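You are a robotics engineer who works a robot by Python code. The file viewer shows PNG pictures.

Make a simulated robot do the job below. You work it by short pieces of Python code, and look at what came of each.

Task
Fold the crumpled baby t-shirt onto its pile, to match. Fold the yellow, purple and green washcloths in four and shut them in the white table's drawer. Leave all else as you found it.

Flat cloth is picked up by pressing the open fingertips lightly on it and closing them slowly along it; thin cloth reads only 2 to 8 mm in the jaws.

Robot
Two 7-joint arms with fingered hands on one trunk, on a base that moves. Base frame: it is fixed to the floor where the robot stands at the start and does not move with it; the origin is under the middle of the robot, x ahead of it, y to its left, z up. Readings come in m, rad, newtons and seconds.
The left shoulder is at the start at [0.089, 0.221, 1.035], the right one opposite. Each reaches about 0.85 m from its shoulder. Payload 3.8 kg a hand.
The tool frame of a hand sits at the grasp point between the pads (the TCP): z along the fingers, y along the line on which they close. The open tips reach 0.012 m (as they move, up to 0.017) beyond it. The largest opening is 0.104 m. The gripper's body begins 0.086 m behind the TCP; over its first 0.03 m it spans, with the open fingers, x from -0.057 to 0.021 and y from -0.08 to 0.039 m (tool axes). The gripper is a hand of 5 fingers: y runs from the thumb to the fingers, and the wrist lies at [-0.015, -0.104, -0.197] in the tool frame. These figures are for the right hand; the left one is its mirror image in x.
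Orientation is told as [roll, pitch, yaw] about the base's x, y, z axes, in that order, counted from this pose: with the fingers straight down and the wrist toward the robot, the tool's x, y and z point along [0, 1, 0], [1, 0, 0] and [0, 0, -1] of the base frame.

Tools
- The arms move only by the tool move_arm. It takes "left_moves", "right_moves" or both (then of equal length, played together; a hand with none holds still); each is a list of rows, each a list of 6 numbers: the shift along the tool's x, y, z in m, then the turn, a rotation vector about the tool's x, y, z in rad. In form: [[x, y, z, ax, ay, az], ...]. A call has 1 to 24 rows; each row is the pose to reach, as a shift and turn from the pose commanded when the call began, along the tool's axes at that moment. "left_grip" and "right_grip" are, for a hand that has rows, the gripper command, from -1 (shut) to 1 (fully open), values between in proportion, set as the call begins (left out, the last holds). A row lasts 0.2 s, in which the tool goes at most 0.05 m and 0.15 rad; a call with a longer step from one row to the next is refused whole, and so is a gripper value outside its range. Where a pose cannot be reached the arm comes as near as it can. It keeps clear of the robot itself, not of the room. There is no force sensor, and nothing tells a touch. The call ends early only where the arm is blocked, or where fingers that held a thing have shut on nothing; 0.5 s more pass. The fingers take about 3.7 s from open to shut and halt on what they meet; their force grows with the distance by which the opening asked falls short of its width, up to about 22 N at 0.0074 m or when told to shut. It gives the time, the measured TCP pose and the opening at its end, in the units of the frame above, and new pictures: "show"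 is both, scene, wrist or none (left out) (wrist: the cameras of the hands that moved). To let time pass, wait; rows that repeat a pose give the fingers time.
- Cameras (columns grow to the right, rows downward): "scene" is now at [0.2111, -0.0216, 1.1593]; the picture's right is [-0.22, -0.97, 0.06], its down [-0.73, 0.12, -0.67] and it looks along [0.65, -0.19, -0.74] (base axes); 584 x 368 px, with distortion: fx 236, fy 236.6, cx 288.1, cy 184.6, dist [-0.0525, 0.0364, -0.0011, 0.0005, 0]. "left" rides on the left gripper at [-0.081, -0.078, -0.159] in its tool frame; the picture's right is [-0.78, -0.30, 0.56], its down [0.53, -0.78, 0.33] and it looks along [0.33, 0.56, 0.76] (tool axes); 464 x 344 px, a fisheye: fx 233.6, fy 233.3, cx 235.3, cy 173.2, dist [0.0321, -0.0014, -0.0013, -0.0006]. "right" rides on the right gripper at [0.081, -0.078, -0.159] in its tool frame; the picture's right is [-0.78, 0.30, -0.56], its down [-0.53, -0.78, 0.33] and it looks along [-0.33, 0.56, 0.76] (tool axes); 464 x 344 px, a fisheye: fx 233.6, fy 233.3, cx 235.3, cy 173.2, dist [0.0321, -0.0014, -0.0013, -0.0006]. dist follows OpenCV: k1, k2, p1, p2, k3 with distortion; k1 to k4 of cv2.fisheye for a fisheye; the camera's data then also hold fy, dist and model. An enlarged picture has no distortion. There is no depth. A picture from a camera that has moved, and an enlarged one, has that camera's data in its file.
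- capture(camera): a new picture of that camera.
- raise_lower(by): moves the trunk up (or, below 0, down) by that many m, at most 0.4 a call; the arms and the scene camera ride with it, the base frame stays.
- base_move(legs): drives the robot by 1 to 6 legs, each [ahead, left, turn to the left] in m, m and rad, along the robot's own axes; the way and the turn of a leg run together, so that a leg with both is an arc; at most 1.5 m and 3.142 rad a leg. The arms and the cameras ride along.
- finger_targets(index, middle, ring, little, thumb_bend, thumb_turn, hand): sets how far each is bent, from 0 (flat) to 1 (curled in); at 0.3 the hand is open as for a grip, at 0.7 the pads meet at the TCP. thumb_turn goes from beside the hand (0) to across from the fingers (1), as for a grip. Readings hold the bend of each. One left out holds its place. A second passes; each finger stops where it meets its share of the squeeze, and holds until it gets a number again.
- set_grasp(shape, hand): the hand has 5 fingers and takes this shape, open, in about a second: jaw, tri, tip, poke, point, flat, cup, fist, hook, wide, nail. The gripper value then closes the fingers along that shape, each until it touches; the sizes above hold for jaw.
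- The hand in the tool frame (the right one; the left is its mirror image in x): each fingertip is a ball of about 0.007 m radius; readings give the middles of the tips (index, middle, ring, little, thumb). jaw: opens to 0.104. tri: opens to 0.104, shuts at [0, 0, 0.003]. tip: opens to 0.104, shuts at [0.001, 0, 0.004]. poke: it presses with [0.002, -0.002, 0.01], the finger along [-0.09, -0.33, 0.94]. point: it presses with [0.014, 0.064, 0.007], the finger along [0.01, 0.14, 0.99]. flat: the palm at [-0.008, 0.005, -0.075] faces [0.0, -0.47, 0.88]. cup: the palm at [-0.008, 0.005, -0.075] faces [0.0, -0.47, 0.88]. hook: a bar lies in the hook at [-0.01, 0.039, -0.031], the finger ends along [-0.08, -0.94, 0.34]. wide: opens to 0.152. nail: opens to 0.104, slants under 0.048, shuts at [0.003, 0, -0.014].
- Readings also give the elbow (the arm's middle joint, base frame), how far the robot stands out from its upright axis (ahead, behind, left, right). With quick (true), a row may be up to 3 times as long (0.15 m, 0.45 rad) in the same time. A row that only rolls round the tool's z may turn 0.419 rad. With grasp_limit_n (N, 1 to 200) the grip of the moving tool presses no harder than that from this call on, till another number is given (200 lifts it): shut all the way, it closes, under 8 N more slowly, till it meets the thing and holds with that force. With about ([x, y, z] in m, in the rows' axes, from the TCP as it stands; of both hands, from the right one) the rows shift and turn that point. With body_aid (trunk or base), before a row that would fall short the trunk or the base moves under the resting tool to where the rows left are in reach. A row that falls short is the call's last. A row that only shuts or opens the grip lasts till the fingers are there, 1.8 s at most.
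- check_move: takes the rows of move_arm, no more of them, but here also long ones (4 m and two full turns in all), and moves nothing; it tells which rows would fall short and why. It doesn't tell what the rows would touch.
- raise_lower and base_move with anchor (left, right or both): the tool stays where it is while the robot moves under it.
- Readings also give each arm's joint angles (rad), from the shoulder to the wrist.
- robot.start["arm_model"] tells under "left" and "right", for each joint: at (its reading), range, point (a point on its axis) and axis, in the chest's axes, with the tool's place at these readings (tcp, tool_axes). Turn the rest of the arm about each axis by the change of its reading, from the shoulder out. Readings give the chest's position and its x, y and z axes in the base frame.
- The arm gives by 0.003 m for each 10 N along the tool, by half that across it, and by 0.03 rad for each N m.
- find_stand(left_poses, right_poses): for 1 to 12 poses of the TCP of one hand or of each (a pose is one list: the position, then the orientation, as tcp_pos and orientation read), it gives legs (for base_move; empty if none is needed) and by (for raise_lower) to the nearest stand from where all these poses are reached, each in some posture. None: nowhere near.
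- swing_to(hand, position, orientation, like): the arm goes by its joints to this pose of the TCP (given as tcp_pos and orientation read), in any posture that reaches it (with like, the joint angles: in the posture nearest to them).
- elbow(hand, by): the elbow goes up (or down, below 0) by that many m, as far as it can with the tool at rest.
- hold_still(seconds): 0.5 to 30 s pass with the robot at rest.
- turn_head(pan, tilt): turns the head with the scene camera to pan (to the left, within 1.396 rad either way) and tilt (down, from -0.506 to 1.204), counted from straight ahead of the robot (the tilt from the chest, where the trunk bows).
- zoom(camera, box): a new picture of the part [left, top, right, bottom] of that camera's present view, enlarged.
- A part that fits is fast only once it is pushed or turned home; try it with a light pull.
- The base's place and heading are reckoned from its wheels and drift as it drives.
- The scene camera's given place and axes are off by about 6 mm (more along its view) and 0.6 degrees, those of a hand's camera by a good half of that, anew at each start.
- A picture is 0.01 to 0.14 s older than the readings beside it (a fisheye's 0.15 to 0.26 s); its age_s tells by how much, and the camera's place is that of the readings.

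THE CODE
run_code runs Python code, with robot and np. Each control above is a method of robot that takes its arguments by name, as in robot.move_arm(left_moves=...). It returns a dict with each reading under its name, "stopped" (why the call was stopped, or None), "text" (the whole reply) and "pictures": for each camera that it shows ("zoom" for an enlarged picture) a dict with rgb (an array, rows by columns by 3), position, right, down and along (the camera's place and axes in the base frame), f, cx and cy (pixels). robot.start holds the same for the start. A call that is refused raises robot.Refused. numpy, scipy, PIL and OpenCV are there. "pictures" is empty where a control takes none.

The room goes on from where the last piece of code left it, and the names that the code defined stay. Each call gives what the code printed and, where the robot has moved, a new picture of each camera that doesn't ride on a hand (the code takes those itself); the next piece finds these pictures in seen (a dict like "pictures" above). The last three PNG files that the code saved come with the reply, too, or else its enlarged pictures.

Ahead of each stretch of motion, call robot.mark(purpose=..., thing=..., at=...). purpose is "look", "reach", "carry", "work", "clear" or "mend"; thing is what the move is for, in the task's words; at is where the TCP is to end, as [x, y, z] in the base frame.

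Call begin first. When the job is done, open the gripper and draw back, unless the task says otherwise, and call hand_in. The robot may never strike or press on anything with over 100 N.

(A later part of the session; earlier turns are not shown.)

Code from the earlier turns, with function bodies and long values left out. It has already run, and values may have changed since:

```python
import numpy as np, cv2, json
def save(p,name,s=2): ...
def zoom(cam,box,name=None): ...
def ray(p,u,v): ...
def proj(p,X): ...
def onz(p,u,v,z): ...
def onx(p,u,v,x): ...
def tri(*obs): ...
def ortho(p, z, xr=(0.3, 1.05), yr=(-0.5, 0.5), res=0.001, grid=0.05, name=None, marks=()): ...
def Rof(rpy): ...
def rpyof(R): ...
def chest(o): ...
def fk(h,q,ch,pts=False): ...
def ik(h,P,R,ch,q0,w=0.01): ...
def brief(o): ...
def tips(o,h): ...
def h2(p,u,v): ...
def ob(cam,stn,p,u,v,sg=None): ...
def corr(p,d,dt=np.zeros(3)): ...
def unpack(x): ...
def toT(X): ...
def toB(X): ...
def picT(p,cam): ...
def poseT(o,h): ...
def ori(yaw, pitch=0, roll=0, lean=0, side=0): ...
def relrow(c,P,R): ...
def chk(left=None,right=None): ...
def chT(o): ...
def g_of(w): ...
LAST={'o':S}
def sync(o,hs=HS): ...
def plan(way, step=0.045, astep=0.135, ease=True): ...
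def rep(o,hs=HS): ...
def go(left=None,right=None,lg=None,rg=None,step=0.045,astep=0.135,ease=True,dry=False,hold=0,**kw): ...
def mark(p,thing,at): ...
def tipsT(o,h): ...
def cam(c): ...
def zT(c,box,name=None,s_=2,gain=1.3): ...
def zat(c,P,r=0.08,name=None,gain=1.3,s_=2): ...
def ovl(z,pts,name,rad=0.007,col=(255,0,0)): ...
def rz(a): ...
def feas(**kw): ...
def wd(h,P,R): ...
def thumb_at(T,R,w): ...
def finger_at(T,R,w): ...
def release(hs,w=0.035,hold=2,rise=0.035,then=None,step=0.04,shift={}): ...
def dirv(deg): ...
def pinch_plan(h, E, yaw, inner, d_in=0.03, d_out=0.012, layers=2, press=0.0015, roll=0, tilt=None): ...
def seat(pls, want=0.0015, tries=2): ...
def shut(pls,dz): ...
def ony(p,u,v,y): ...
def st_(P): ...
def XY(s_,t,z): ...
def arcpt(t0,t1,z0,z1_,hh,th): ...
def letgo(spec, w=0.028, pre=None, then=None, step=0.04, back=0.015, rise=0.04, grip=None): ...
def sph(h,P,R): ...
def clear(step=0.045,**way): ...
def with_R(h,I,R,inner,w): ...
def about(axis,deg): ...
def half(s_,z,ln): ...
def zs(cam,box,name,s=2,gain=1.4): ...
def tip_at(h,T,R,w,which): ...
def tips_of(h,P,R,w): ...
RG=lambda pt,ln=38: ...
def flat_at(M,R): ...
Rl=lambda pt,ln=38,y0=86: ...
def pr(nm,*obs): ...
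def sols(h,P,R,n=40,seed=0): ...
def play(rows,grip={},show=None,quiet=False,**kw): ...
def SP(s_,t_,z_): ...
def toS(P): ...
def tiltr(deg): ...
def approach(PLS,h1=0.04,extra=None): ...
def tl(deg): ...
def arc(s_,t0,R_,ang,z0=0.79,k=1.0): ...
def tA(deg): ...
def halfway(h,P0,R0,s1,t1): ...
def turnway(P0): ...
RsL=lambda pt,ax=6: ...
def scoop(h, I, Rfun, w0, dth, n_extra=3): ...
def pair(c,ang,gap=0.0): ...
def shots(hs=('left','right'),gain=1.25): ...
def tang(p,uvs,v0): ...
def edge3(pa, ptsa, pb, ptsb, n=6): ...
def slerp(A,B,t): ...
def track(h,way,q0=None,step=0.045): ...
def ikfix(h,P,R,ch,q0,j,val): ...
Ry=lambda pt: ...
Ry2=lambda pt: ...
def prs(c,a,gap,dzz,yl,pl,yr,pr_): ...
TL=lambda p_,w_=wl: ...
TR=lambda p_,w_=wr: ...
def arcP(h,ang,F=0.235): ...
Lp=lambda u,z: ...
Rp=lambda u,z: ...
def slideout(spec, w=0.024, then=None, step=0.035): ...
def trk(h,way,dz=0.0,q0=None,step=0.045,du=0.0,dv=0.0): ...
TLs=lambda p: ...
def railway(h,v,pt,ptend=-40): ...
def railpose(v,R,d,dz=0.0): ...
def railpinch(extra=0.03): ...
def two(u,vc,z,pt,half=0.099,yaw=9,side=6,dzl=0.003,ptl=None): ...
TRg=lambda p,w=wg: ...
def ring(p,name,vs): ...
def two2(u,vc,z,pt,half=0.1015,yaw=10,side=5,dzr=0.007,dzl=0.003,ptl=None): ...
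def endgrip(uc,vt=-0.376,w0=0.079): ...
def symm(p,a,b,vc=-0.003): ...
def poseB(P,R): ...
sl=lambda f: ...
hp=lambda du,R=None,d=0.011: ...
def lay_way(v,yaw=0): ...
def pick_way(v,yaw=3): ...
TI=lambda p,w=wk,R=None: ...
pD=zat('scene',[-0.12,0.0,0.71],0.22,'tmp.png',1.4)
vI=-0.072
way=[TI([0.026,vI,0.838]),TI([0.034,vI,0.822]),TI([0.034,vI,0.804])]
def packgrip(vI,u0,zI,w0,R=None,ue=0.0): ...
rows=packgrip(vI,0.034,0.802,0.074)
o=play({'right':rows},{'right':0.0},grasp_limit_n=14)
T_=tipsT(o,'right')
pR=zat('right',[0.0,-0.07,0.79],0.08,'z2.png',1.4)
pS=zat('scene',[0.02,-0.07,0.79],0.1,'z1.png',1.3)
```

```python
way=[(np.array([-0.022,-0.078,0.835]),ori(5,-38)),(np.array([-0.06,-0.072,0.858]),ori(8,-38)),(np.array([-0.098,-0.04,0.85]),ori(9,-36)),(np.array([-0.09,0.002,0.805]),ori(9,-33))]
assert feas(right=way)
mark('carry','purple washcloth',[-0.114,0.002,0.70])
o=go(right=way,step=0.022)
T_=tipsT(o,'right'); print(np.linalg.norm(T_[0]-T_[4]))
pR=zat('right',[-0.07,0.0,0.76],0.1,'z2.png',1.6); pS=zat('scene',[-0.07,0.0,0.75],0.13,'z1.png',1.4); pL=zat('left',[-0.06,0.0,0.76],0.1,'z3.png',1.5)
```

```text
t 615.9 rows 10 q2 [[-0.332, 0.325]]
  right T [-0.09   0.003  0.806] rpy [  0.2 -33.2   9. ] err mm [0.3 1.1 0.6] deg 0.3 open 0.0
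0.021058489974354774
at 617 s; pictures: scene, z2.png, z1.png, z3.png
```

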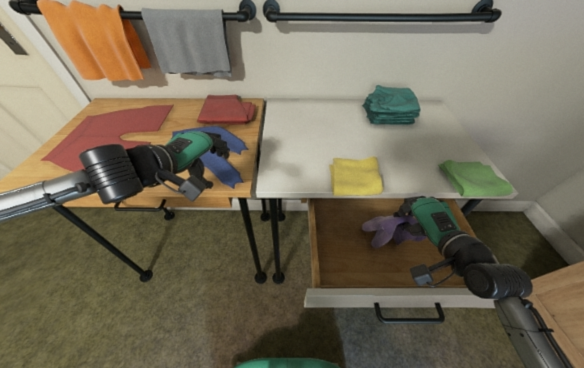

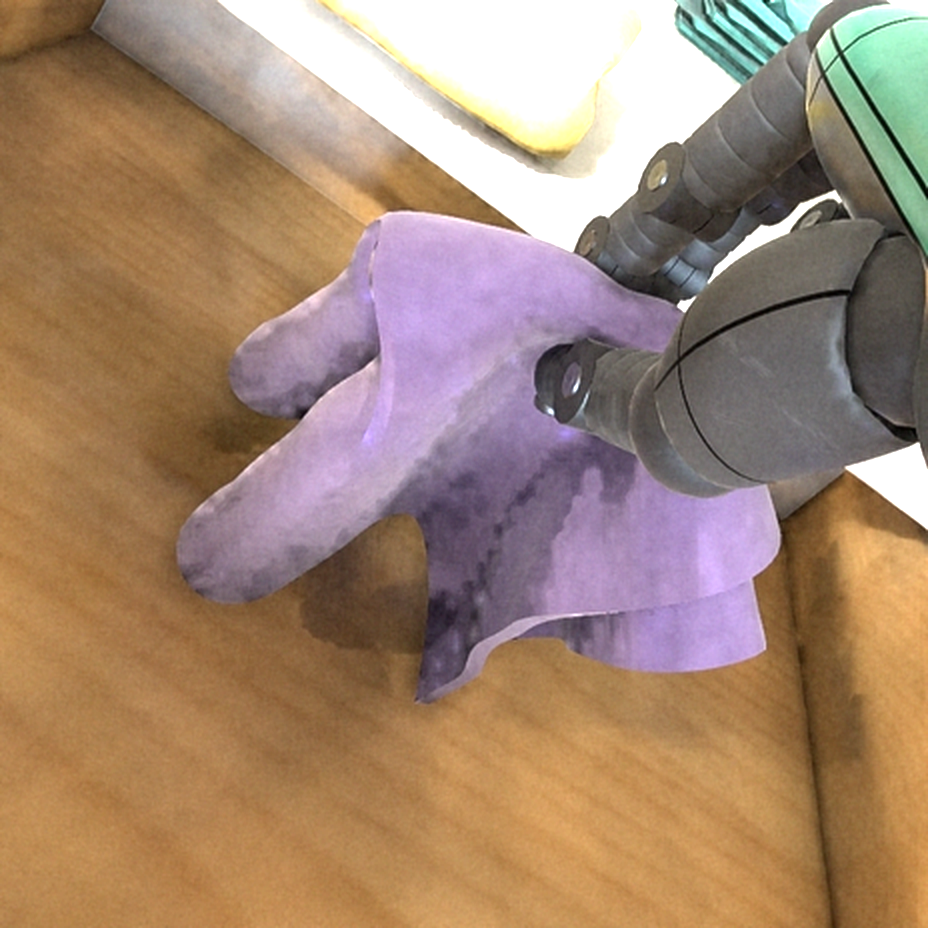

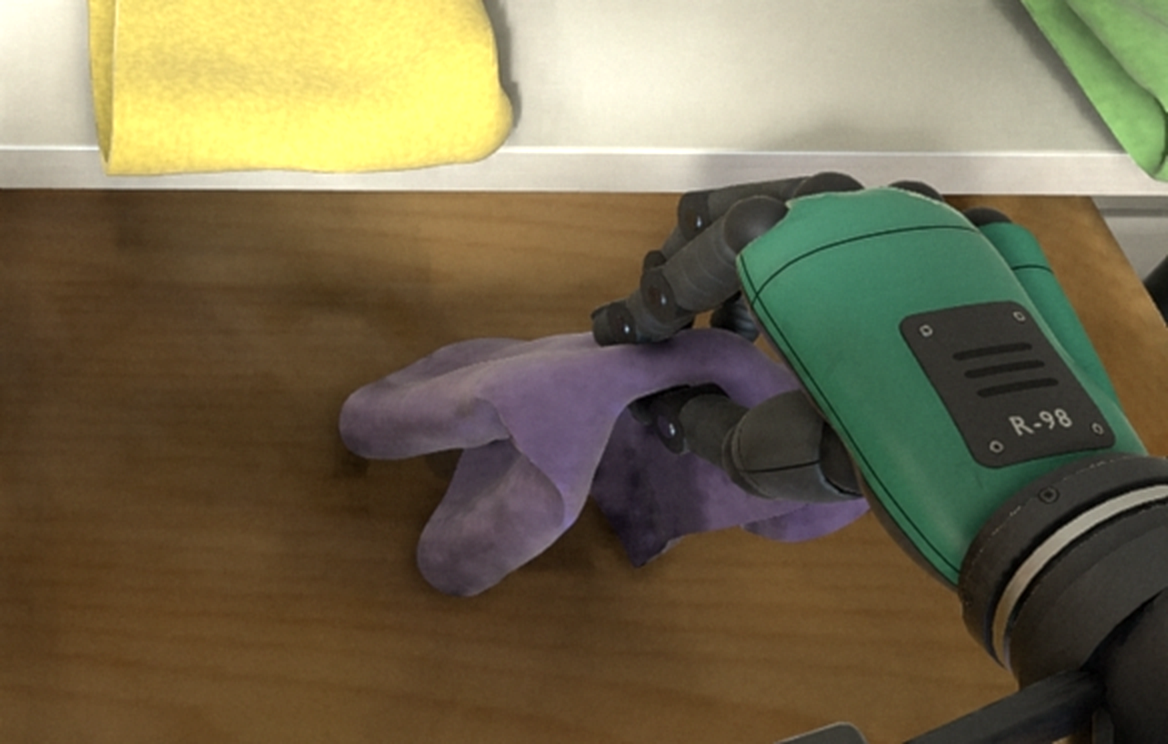

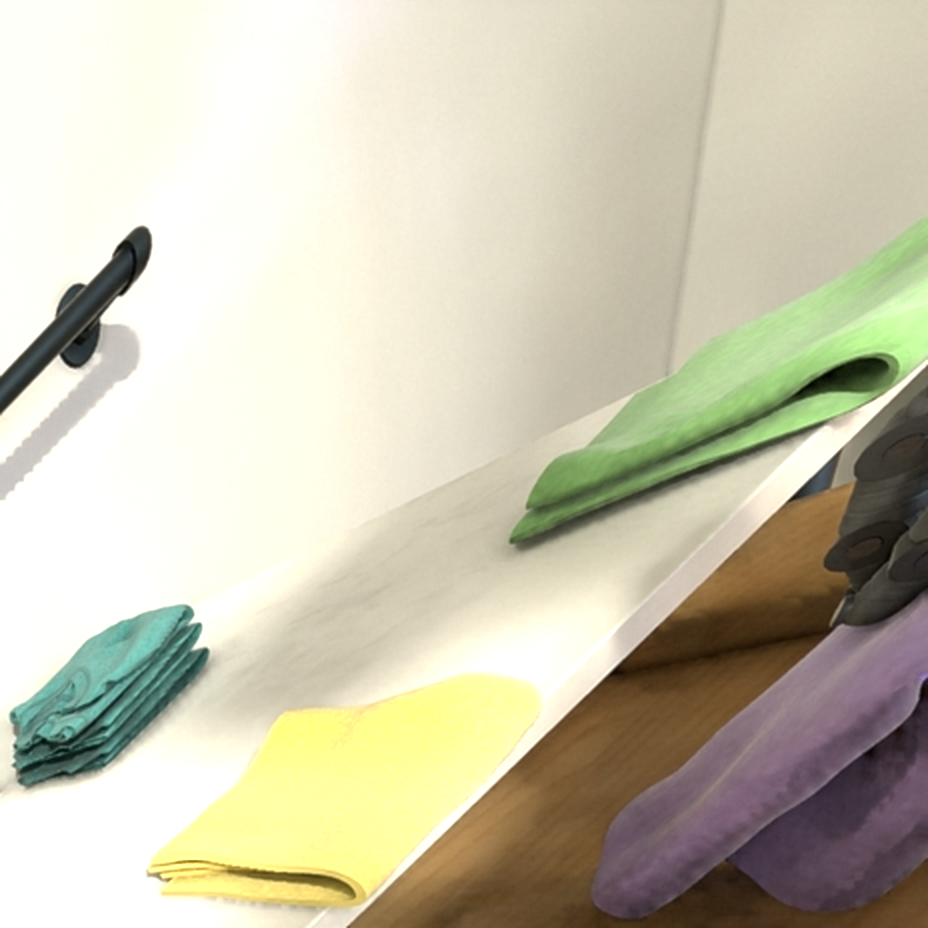

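```python
pr('bottom tube end',(pR,205,570),(pS,455,570)); pr('top tube end',(pR,258,385),(pS,362,425)); pr('bottom R corner',(pR,420,700),(pS,642,563)); pr('F2 left',(pR,378,225),(pS,497,408)); pr('F2 left b',(pR,372,440),(pS,563,520))
pr('inner R',(pR,765,650),(pS,868,505))
print(T_.round(3),o['right_bend'])
```

```text
bottom tube end [-0.115  0.038  0.702] [0.8 0.8]
top tube end [-0.056  0.054  0.697] [2. 2.]
bottom R corner [-0.11  -0.028  0.694] [0.6 0.6]
F2 left [-0.116  0.055  0.806] [1.4 1.4]
F2 left b [-0.139  0.035  0.783] [2.4 2.4]
inner R [-0.145 -0.043  0.799] [1. 1.]
[[-0.085  0.011  0.804]
 [-0.082 -0.006  0.804]
 [-0.085 -0.025  0.805]
 [-0.087 -0.039  0.817]
 [-0.101  0.002  0.794]] [0.67, 0.7, 0.72, 0.72, 0.69, 1.0]
at 617 s; pictures: none, as the robot has not moved
```

```python
way=[(np.array([-0.075,0.002,0.81]),ori(9,-12)),(np.array([-0.052,0.002,0.805]),ori(9,8))]
assert feas(right=way); print(trk('right',way)[-1])
mark('carry','purple washcloth',[-0.12,0.002,0.70])
o=go(right=way,step=0.02,astep=0.11)
T_=tipsT(o,'right'); print(np.linalg.norm(T_[0]-T_[4]))
pR=zat('right',[-0.06,0.0,0.75],0.1,'z2.png',1.6); pS=zat('scene',[-0.07,0.0,0.75],0.13,'z1.png',1.4)
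```

```text
[ 0.34   0.41  -0.049  1.878  0.456 -1.525  0.013  0.     0.   ]
t 619.0 rows 8 q2 [[0.34, 0.4]]
  right T [-0.052  0.003  0.805] rpy [0.2 7.9 9.1] err mm [0.2 0.9 0.3] deg 0.2 open 0.0
0.02014472635703948
at 619 s; pictures: scene, z2.png, z1.png
```

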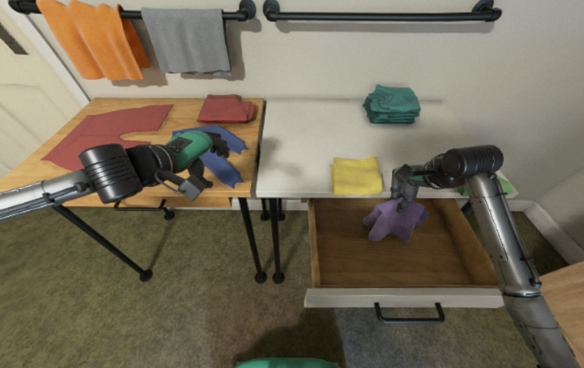

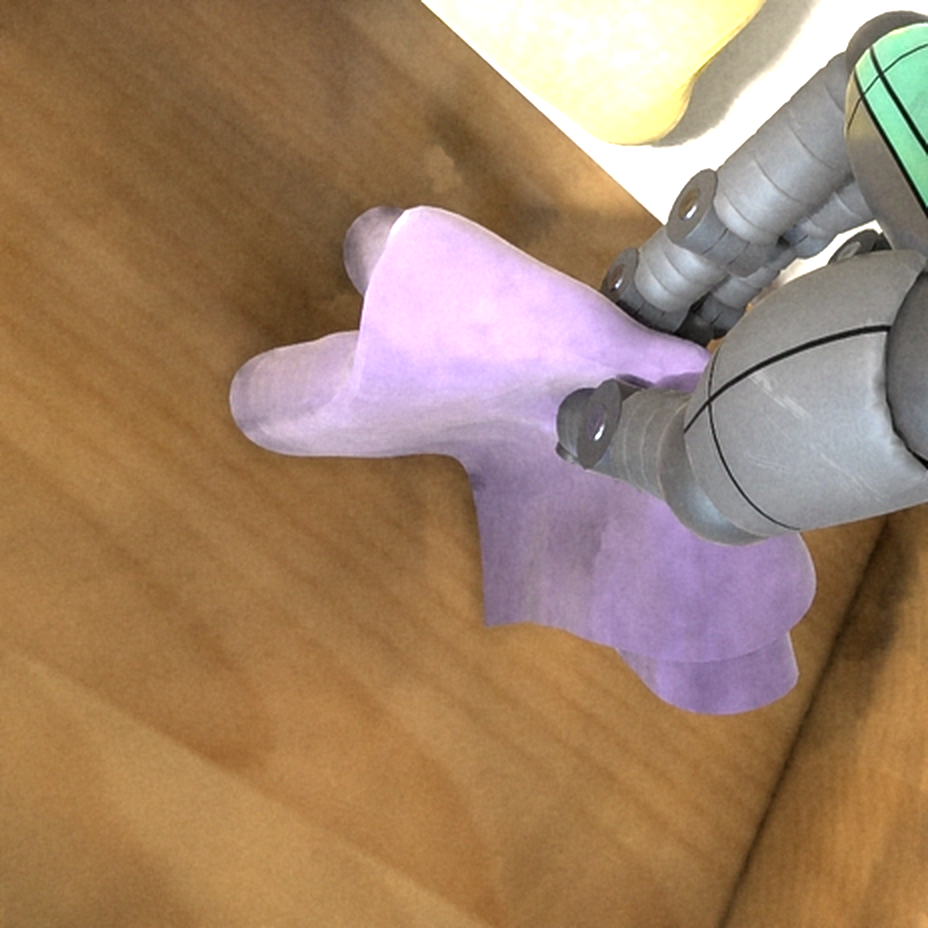

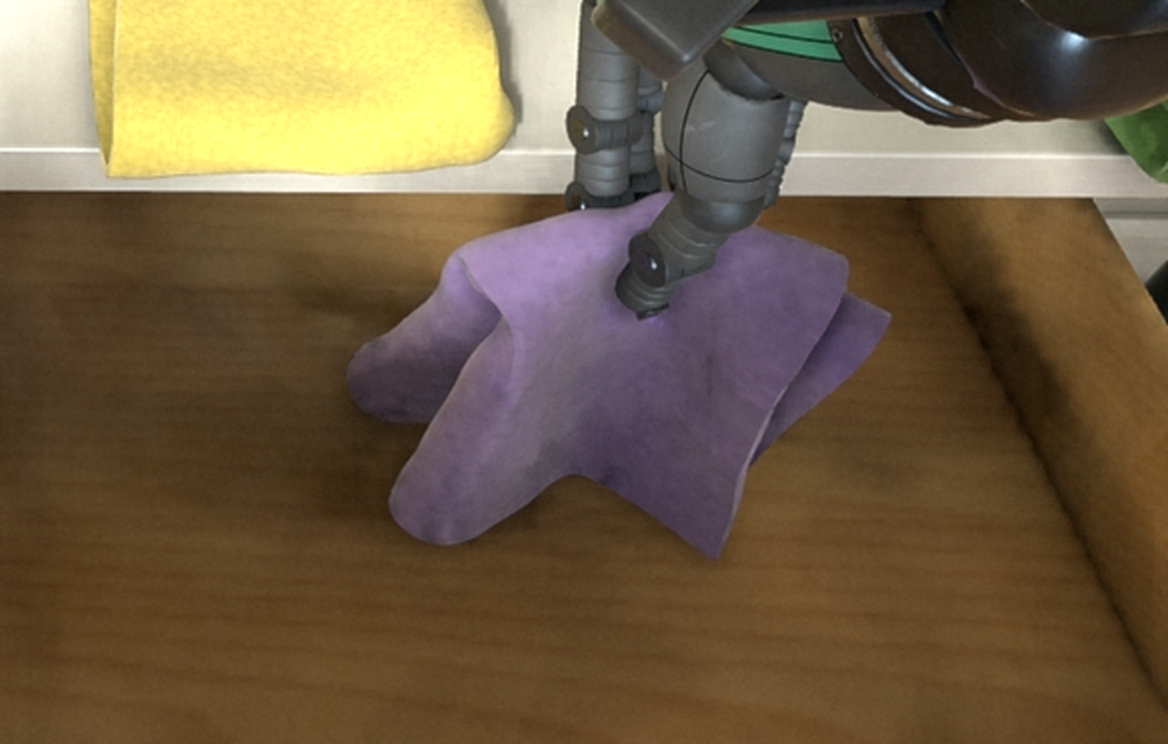

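```python
print(pr('R corner',(pR,487,625),(pS,715,558)),pr('tube',(pR,255,405),(pS,435,515)))
way=[(np.array([-0.05,0.002,0.788]),ori(9,6)),(np.array([-0.075,0.002,0.779]),ori(9,2)),(np.array([-0.115,0.002,0.772]),ori(9,-4)),(np.array([-0.155,0.002,0.762]),ori(9,-10))]
assert feas(right=way); print(trk('right',way)[-1])
mark('carry','purple washcloth',[-0.12,0.002,0.70])
o=go(right=way,step=0.018,astep=0.11)
T_=tipsT(o,'right'); print(np.linalg.norm(T_[0]-T_[4]))
pR=zat('right',[-0.11,0.0,0.72],0.1,'z2.png',1.6); pS=zat('scene',[-0.11,0.0,0.72],0.13,'z1.png',1.4)
```

```text
R corner [-0.106 -0.053  0.692] [1.1 1.1]
tube [-0.095  0.044  0.705] [2.5 2.5]
[-0.106 -0.053  0.692] [-0.095  0.044  0.705]
[-0.349  0.316  0.182  2.268  0.46  -0.98  -0.116  0.     0.   ]
t 621.6 rows 9 q2 [[-0.353, 0.342]]
  right T [-0.155  0.003  0.763] rpy [-0.3 -9.8  8.8] err mm [0.3 0.9 1.3] deg 0.4 open 0.0
0.02140233632106548
at 622 s; pictures: scene, z2.png, z1.png
```

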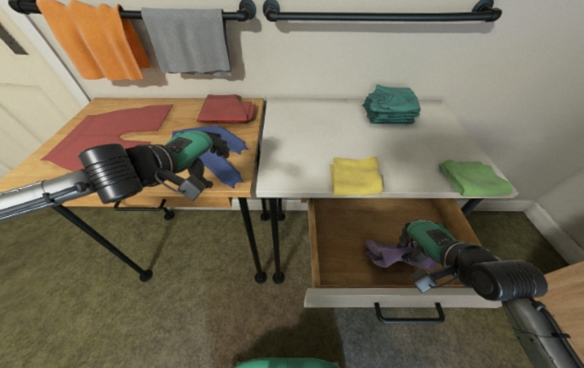

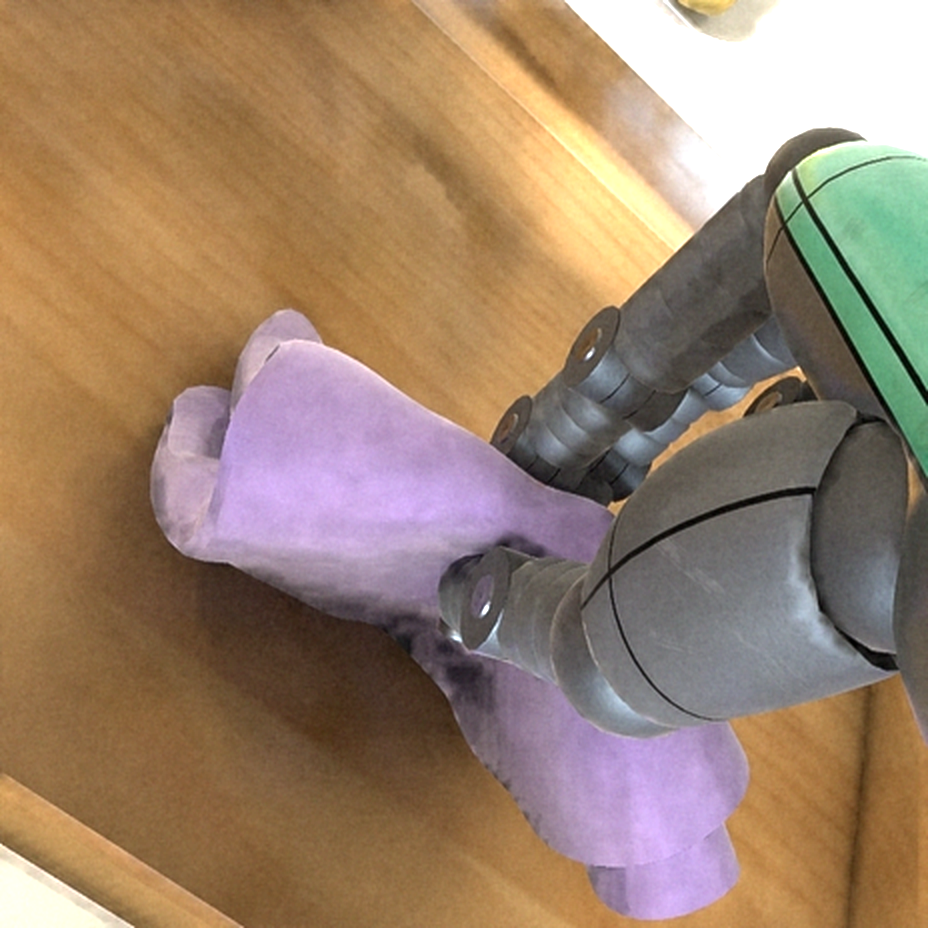

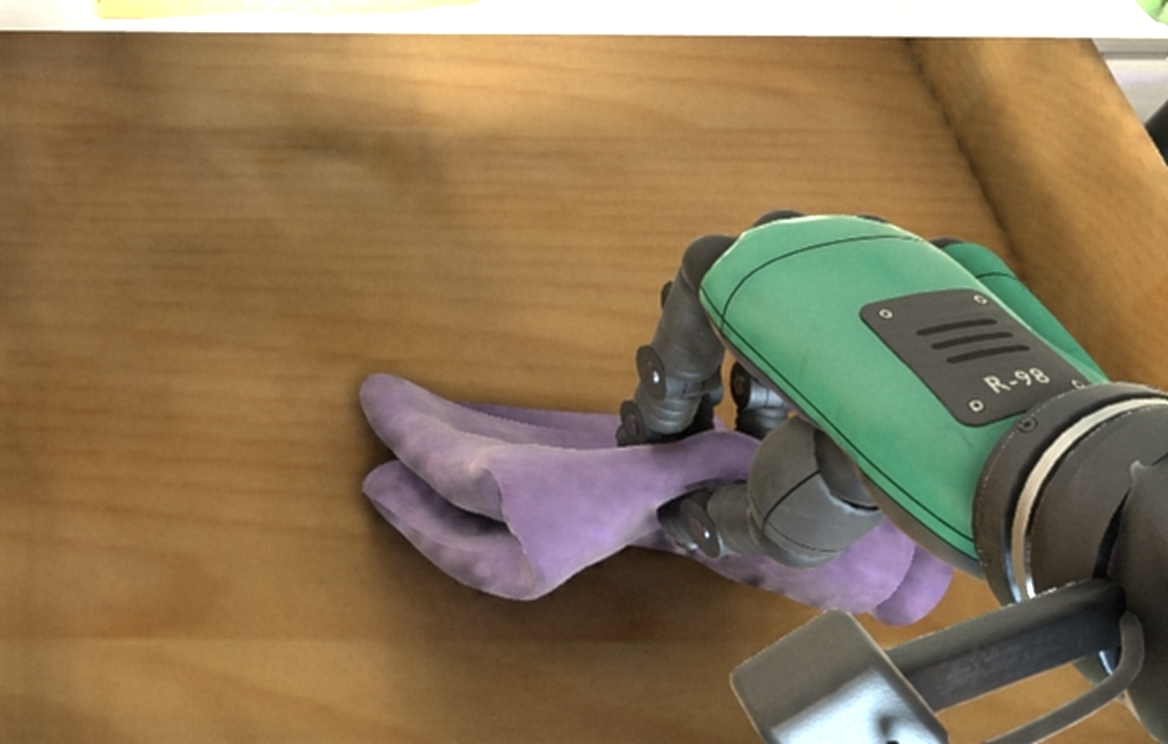

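```python
way=[(np.array([-0.166,0.002,0.745]),ori(9,-10)),(np.array([-0.162,0.002,0.726]),ori(9,-11)),(np.array([-0.148,0.002,0.708]),ori(9,-12))]
assert feas(right=way)
mark('carry','purple washcloth',way[-1][0])
o=go(right=way,step=0.012,astep=0.11)
T_=tipsT(o,'right'); print(T_.round(3))
pR=zat('right',[-0.11,0.0,0.69],0.1,'z2.png',1.6); pS=zat('scene',[-0.11,0.0,0.70],0.13,'z1.png',1.4)
```

```text
t 623.7 rows 7 q2 [[-0.354, 0.309]]
  right T [-0.148  0.003  0.709] rpy [ -0.3 -11.8   9.2] err mm [-0.2  0.8  1.5] deg 0.4 open 0.0
[[-0.143  0.008  0.706]
 [-0.141 -0.007  0.706]
 [-0.144 -0.025  0.71 ]
 [-0.141 -0.039  0.722]
 [-0.163  0.     0.702]]
at 624 s; pictures: scene, z2.png, z1.png
```

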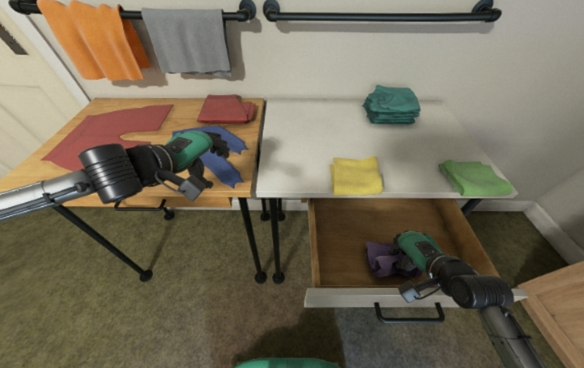

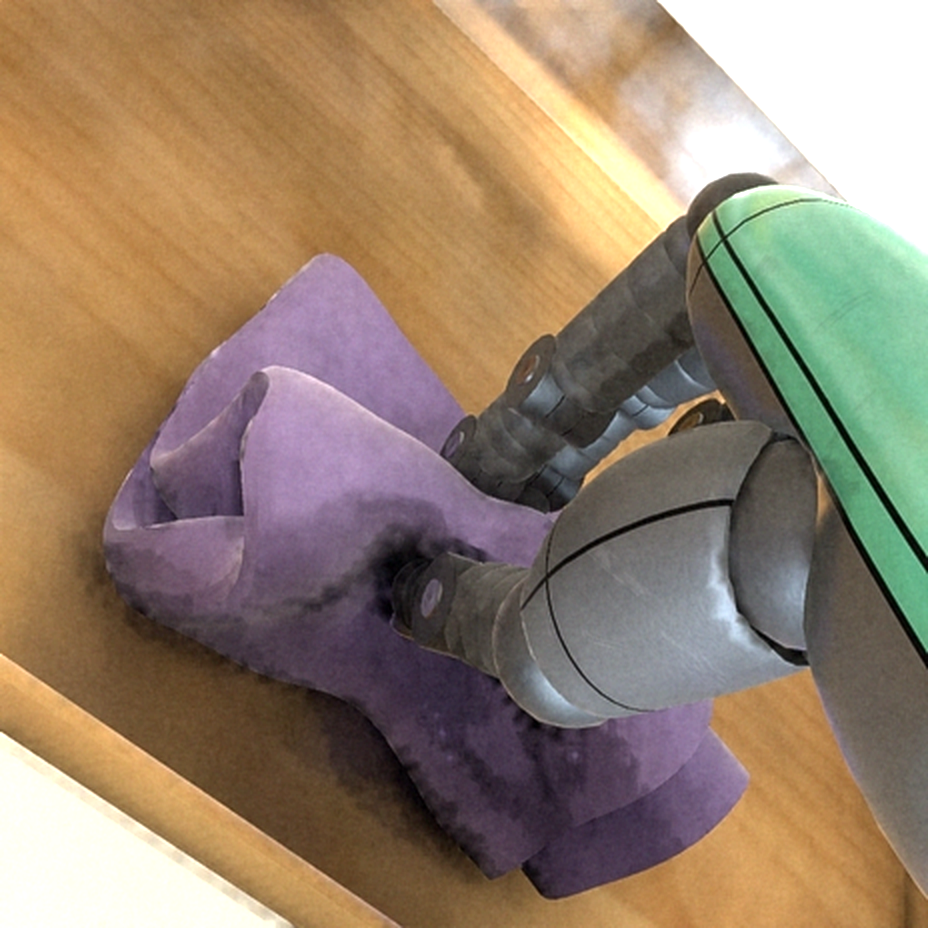

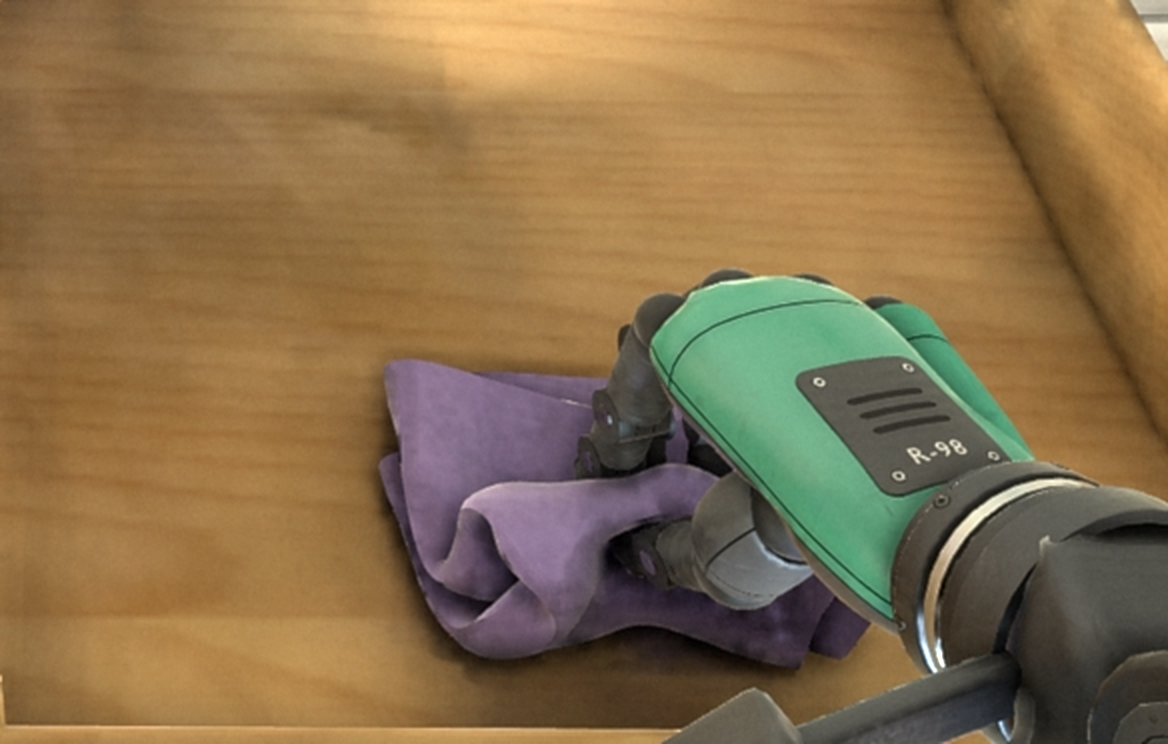

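```python
mark('mend','purple washcloth',[-0.05,0.002,0.80])
o=robot.finger_targets(middle=0.58,ring=0.55,little=0.55,hand='right'); LAST['o']=o
T_=tipsT(o,'right'); print(T_.round(3),np.linalg.norm(T_[0]-T_[4]),o['right_bend']); rep(o,['right'])
way=[(np.array([-0.155,0.002,0.735]),ori(9,-10)),(np.array([-0.145,0.002,0.765]),ori(9,-6))]
o=go(right=way,step=0.015)
T_=tipsT(o,'right'); print(np.linalg.norm(T_[0]-T_[4]))
pR=zat('right',[-0.11,0.0,0.72],0.1,'z2.png',1.6); pS=zat('scene',[-0.11,0.0,0.72],0.13,'z1.png',1.4)
```

```text
[[-0.143  0.008  0.705]
 [-0.127 -0.005  0.709]
 [-0.13  -0.022  0.713]
 [-0.128 -0.037  0.723]
 [-0.161  0.     0.702]] 0.0197101496696499 [0.66, 0.61, 0.65, 0.64, 0.69, 1.0]
  right T [-0.148  0.003  0.709] rpy [ -0.2 -11.9   9.1] err mm [-0.1  0.9  1.2] deg 0.2 open 0.0056
t 626.7 rows 6 q2 [[-0.257, 0.356]]
  right T [-0.145  0.003  0.765] rpy [-0.  -6.1  8.9] err mm [0.  0.5 0.4] deg 0.2 open 0.0055
0.020447493733951844
at 627 s; pictures: scene, z2.png, z1.png
```

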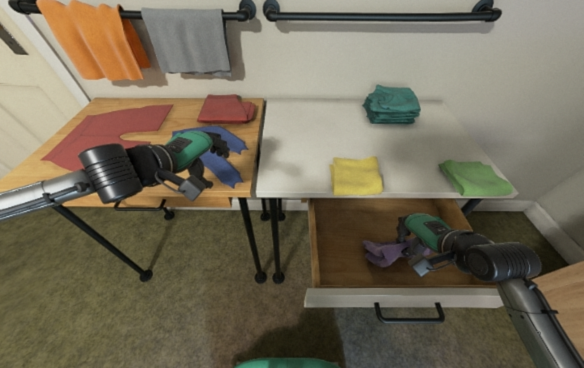

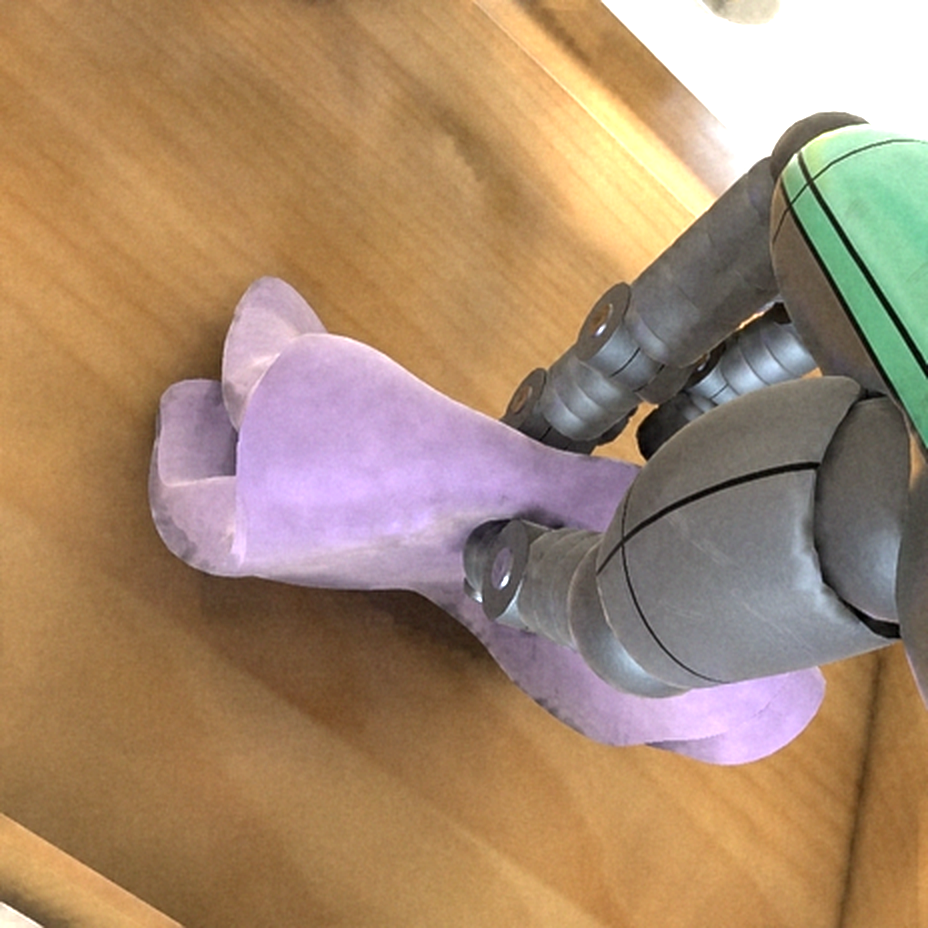

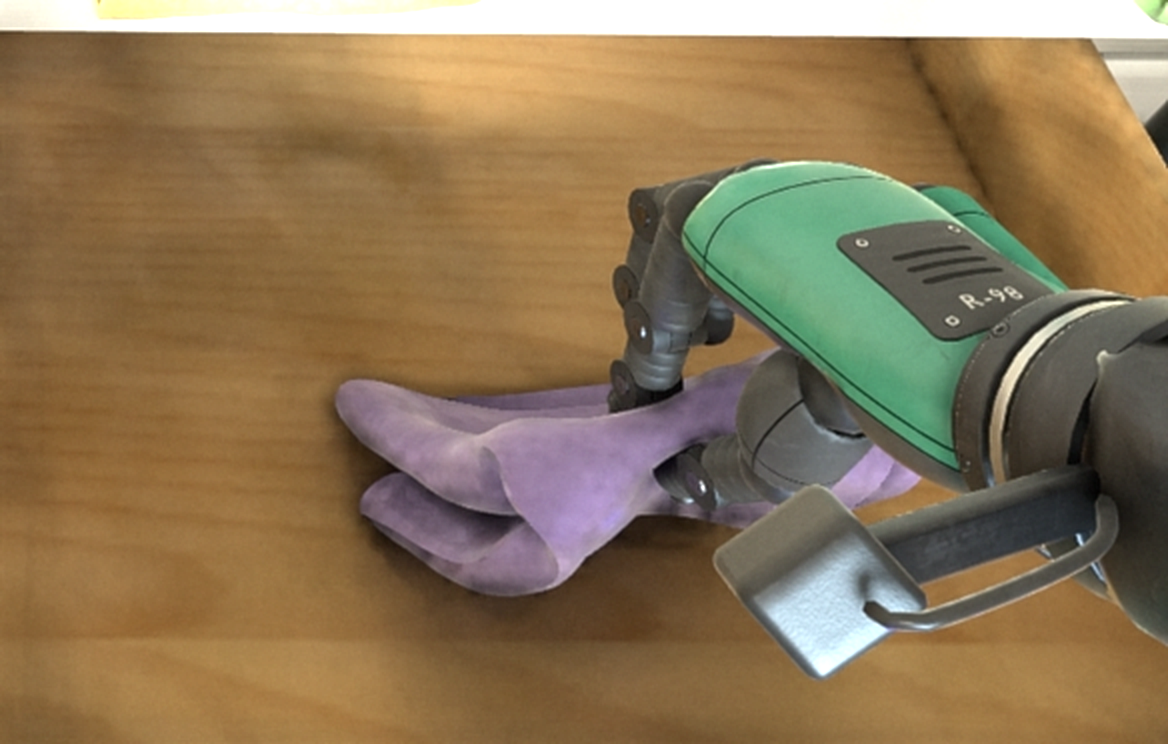

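```python
way=[(np.array([-0.125,0.001,0.797]),ori(6,-4)),(np.array([-0.085,0.0,0.808]),ori(3,-3)),(np.array([-0.048,0.0,0.803]),ori(0,-3))]
assert feas(right=way)
mark('mend','purple washcloth',way[-1][0])
o=go(right=way,step=0.02)
T_=tipsT(o,'right'); print(np.linalg.norm(T_[0]-T_[4]))
pR=zat('right',[-0.05,0.0,0.75],0.1,'z2.png',1.6); pS=zat('scene',[-0.07,0.0,0.75],0.13,'z1.png',1.4)
```

```text
t 628.5 rows 7 q2 [[0.188, 0.34]]
  right T [-0.048  0.001  0.803] rpy [ 0.  -2.8  0.2] err mm [0.5 1.2 0.4] deg 0.3 open 0.0055
0.019796211758818894
at 629 s; pictures: scene, z2.png, z1.png
```

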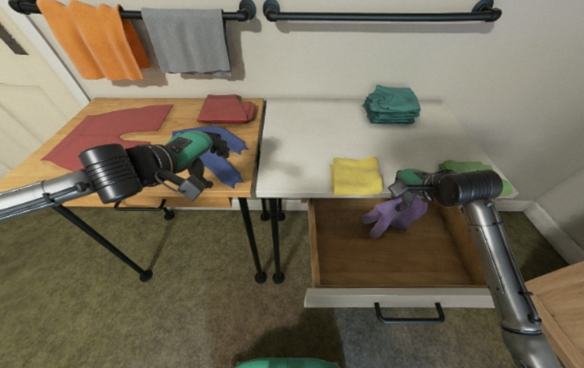

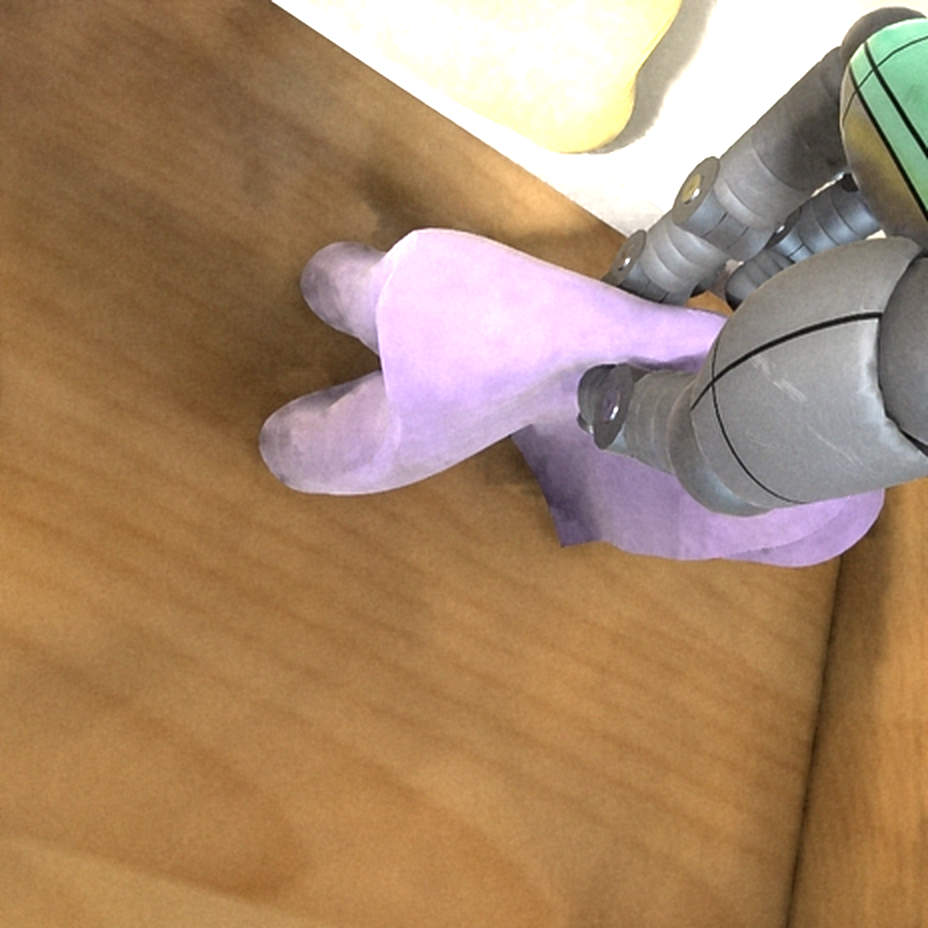

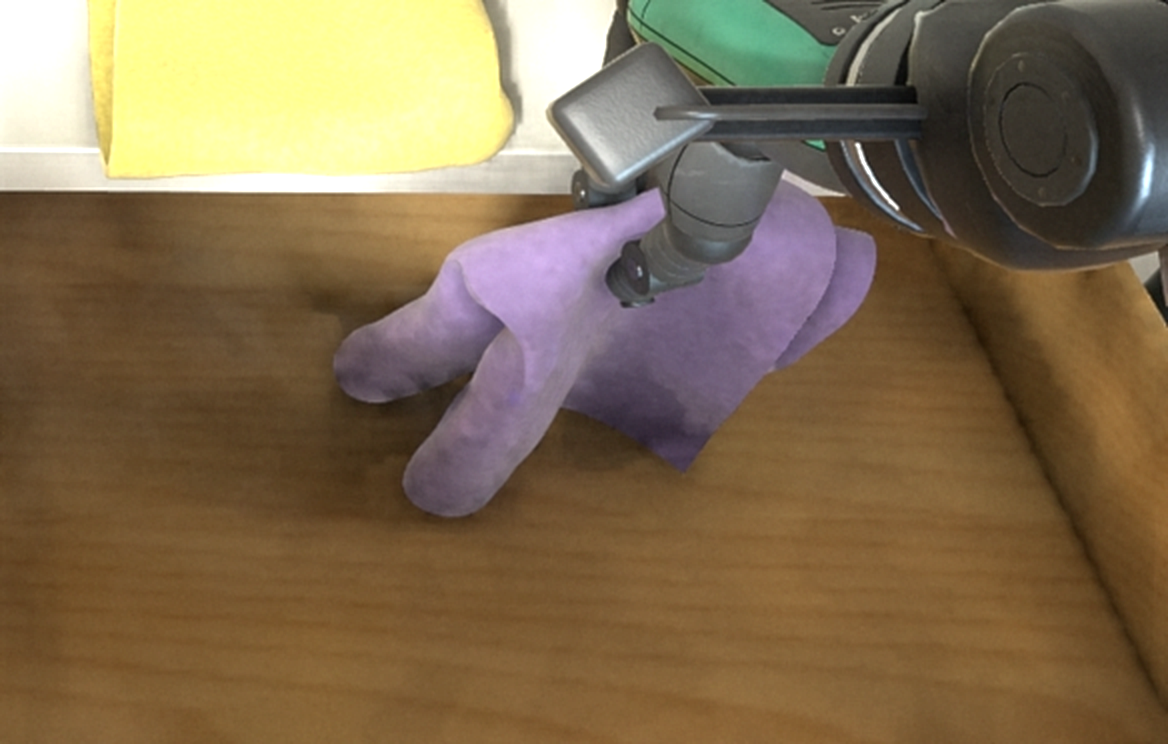

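```python
def side_lay(u,v0,yaw):
    return [(np.array([u,v0,0.786]),ori(yaw,-3)),(np.array([u,v0-0.04,0.775]),ori(yaw,-7)),(np.array([u,v0-0.09,0.76]),ori(yaw,-14)),(np.array([u,v0-0.125,0.738]),ori(yaw,-21)),(np.array([u,v0-0.152,0.716]),ori(yaw,-27)),(np.array([u,v0-0.175,0.701]),ori(yaw,-31))]
w1=[(np.array([-0.095,0.04,0.808]),ori(22,-3)),(np.array([-0.122,0.11,0.808]),ori(55,-3)),(np.array([-0.125,0.155,0.803]),ori(74,-2))]
w2=side_lay(-0.125,0.155,74)
ok=feas(right=w1+w2); t=trk('right',w1+w2); print(ok,t[:,7].max().round(4),'qmin',t[:,:7].min(0).round(2),'qmax',t[:,:7].max(0).round(2)); clear(right=w1+w2); assert ok
mark('carry','purple washcloth',w2[-1][0])
o=go(right=w1,step=0.025,astep=0.12)
T_=tipsT(o,'right'); print(np.linalg.norm(T_[0]-T_[4]))
pR=zat('right',[-0.125,0.13,0.75],0.1,'z2.png',1.6); pS=zat('scene',[-0.125,0.1,0.75],0.13,'z1.png',1.4)
```

```text
True 0.0 qmin [ 0.07  0.36 -0.26  1.2   0.34 -1.56 -1.75] qmax [ 0.31  0.52  0.17  2.13  1.65 -1.32  0.08]
hands 0.223 9 [0, 1] rail/cloths (0.385, 15, 1) table (-0.084, 15, 15) rows 16
t 633.5 rows 12 q2 [[0.339, 0.482]]
  right T [-0.125  0.156  0.803] rpy [ 0.1 -2.  74.1] err mm [-0.1  1.1  0.3] deg 0.1 open 0.0053
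0.018950725579776614
at 634 s; pictures: scene, z2.png, z1.png
```

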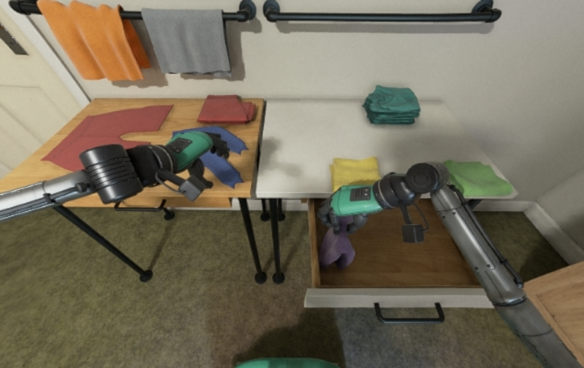

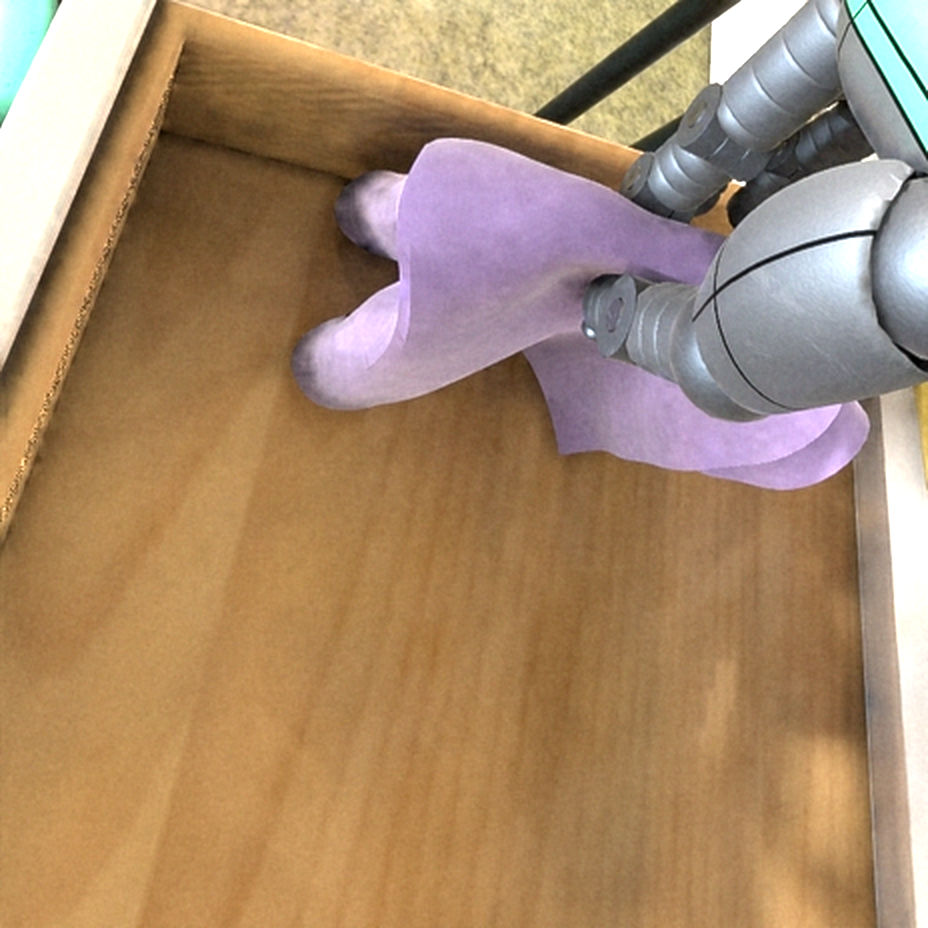

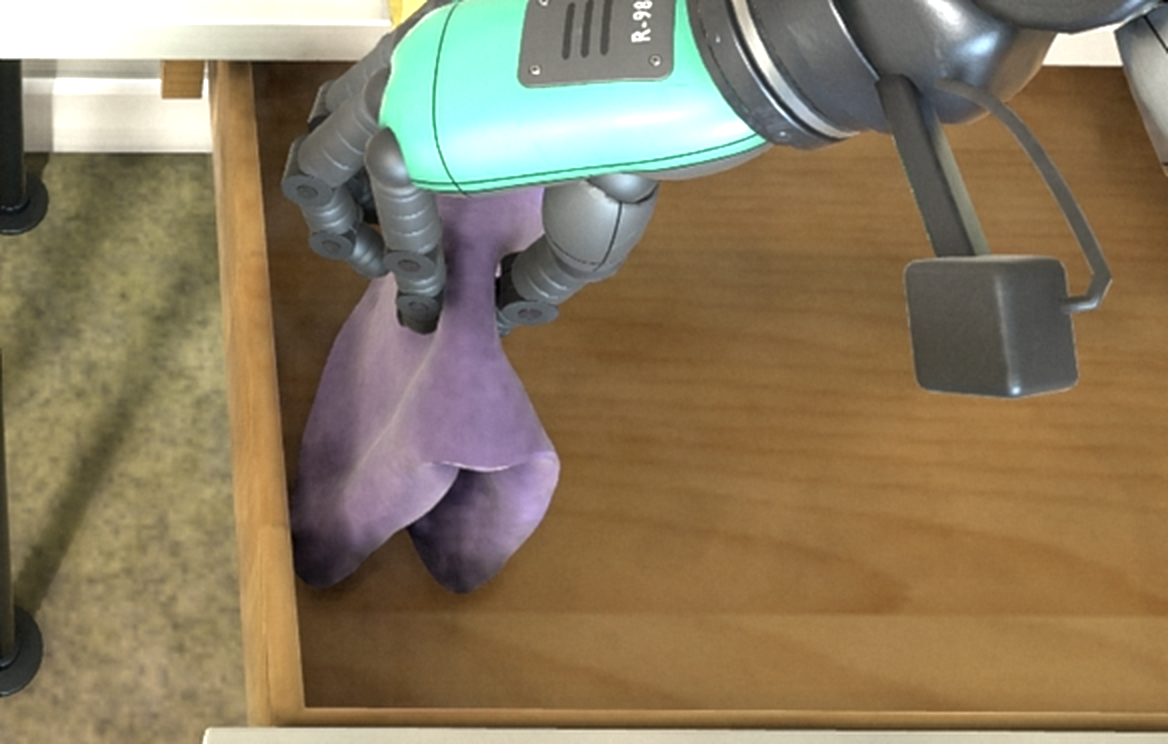

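```python
mark('carry','purple washcloth',w2[-1][0])
o=go(right=w2,step=0.018,astep=0.1)
T_=tipsT(o,'right'); print(T_.round(3),np.linalg.norm(T_[0]-T_[4]))
pR=zat('right',[-0.125,0.02,0.69],0.1,'z2.png',1.6); pS=zat('scene',[-0.125,0.02,0.69],0.12,'z1.png',1.4)
```

```text
t 637.4 rows 13 q2 [[0.209, 0.522]]
  right T [-0.125 -0.019  0.702] rpy [ -0.2 -30.7  74. ] err mm [-0.4  0.6  0.9] deg 0.3 open 0.0055
[[-0.127 -0.009  0.702]
 [-0.108 -0.001  0.71 ]
 [-0.092 -0.006  0.716]
 [-0.079 -0.013  0.728]
 [-0.127 -0.027  0.693]] 0.020136285655502604
at 638 s; pictures: scene, z2.png, z1.png
```

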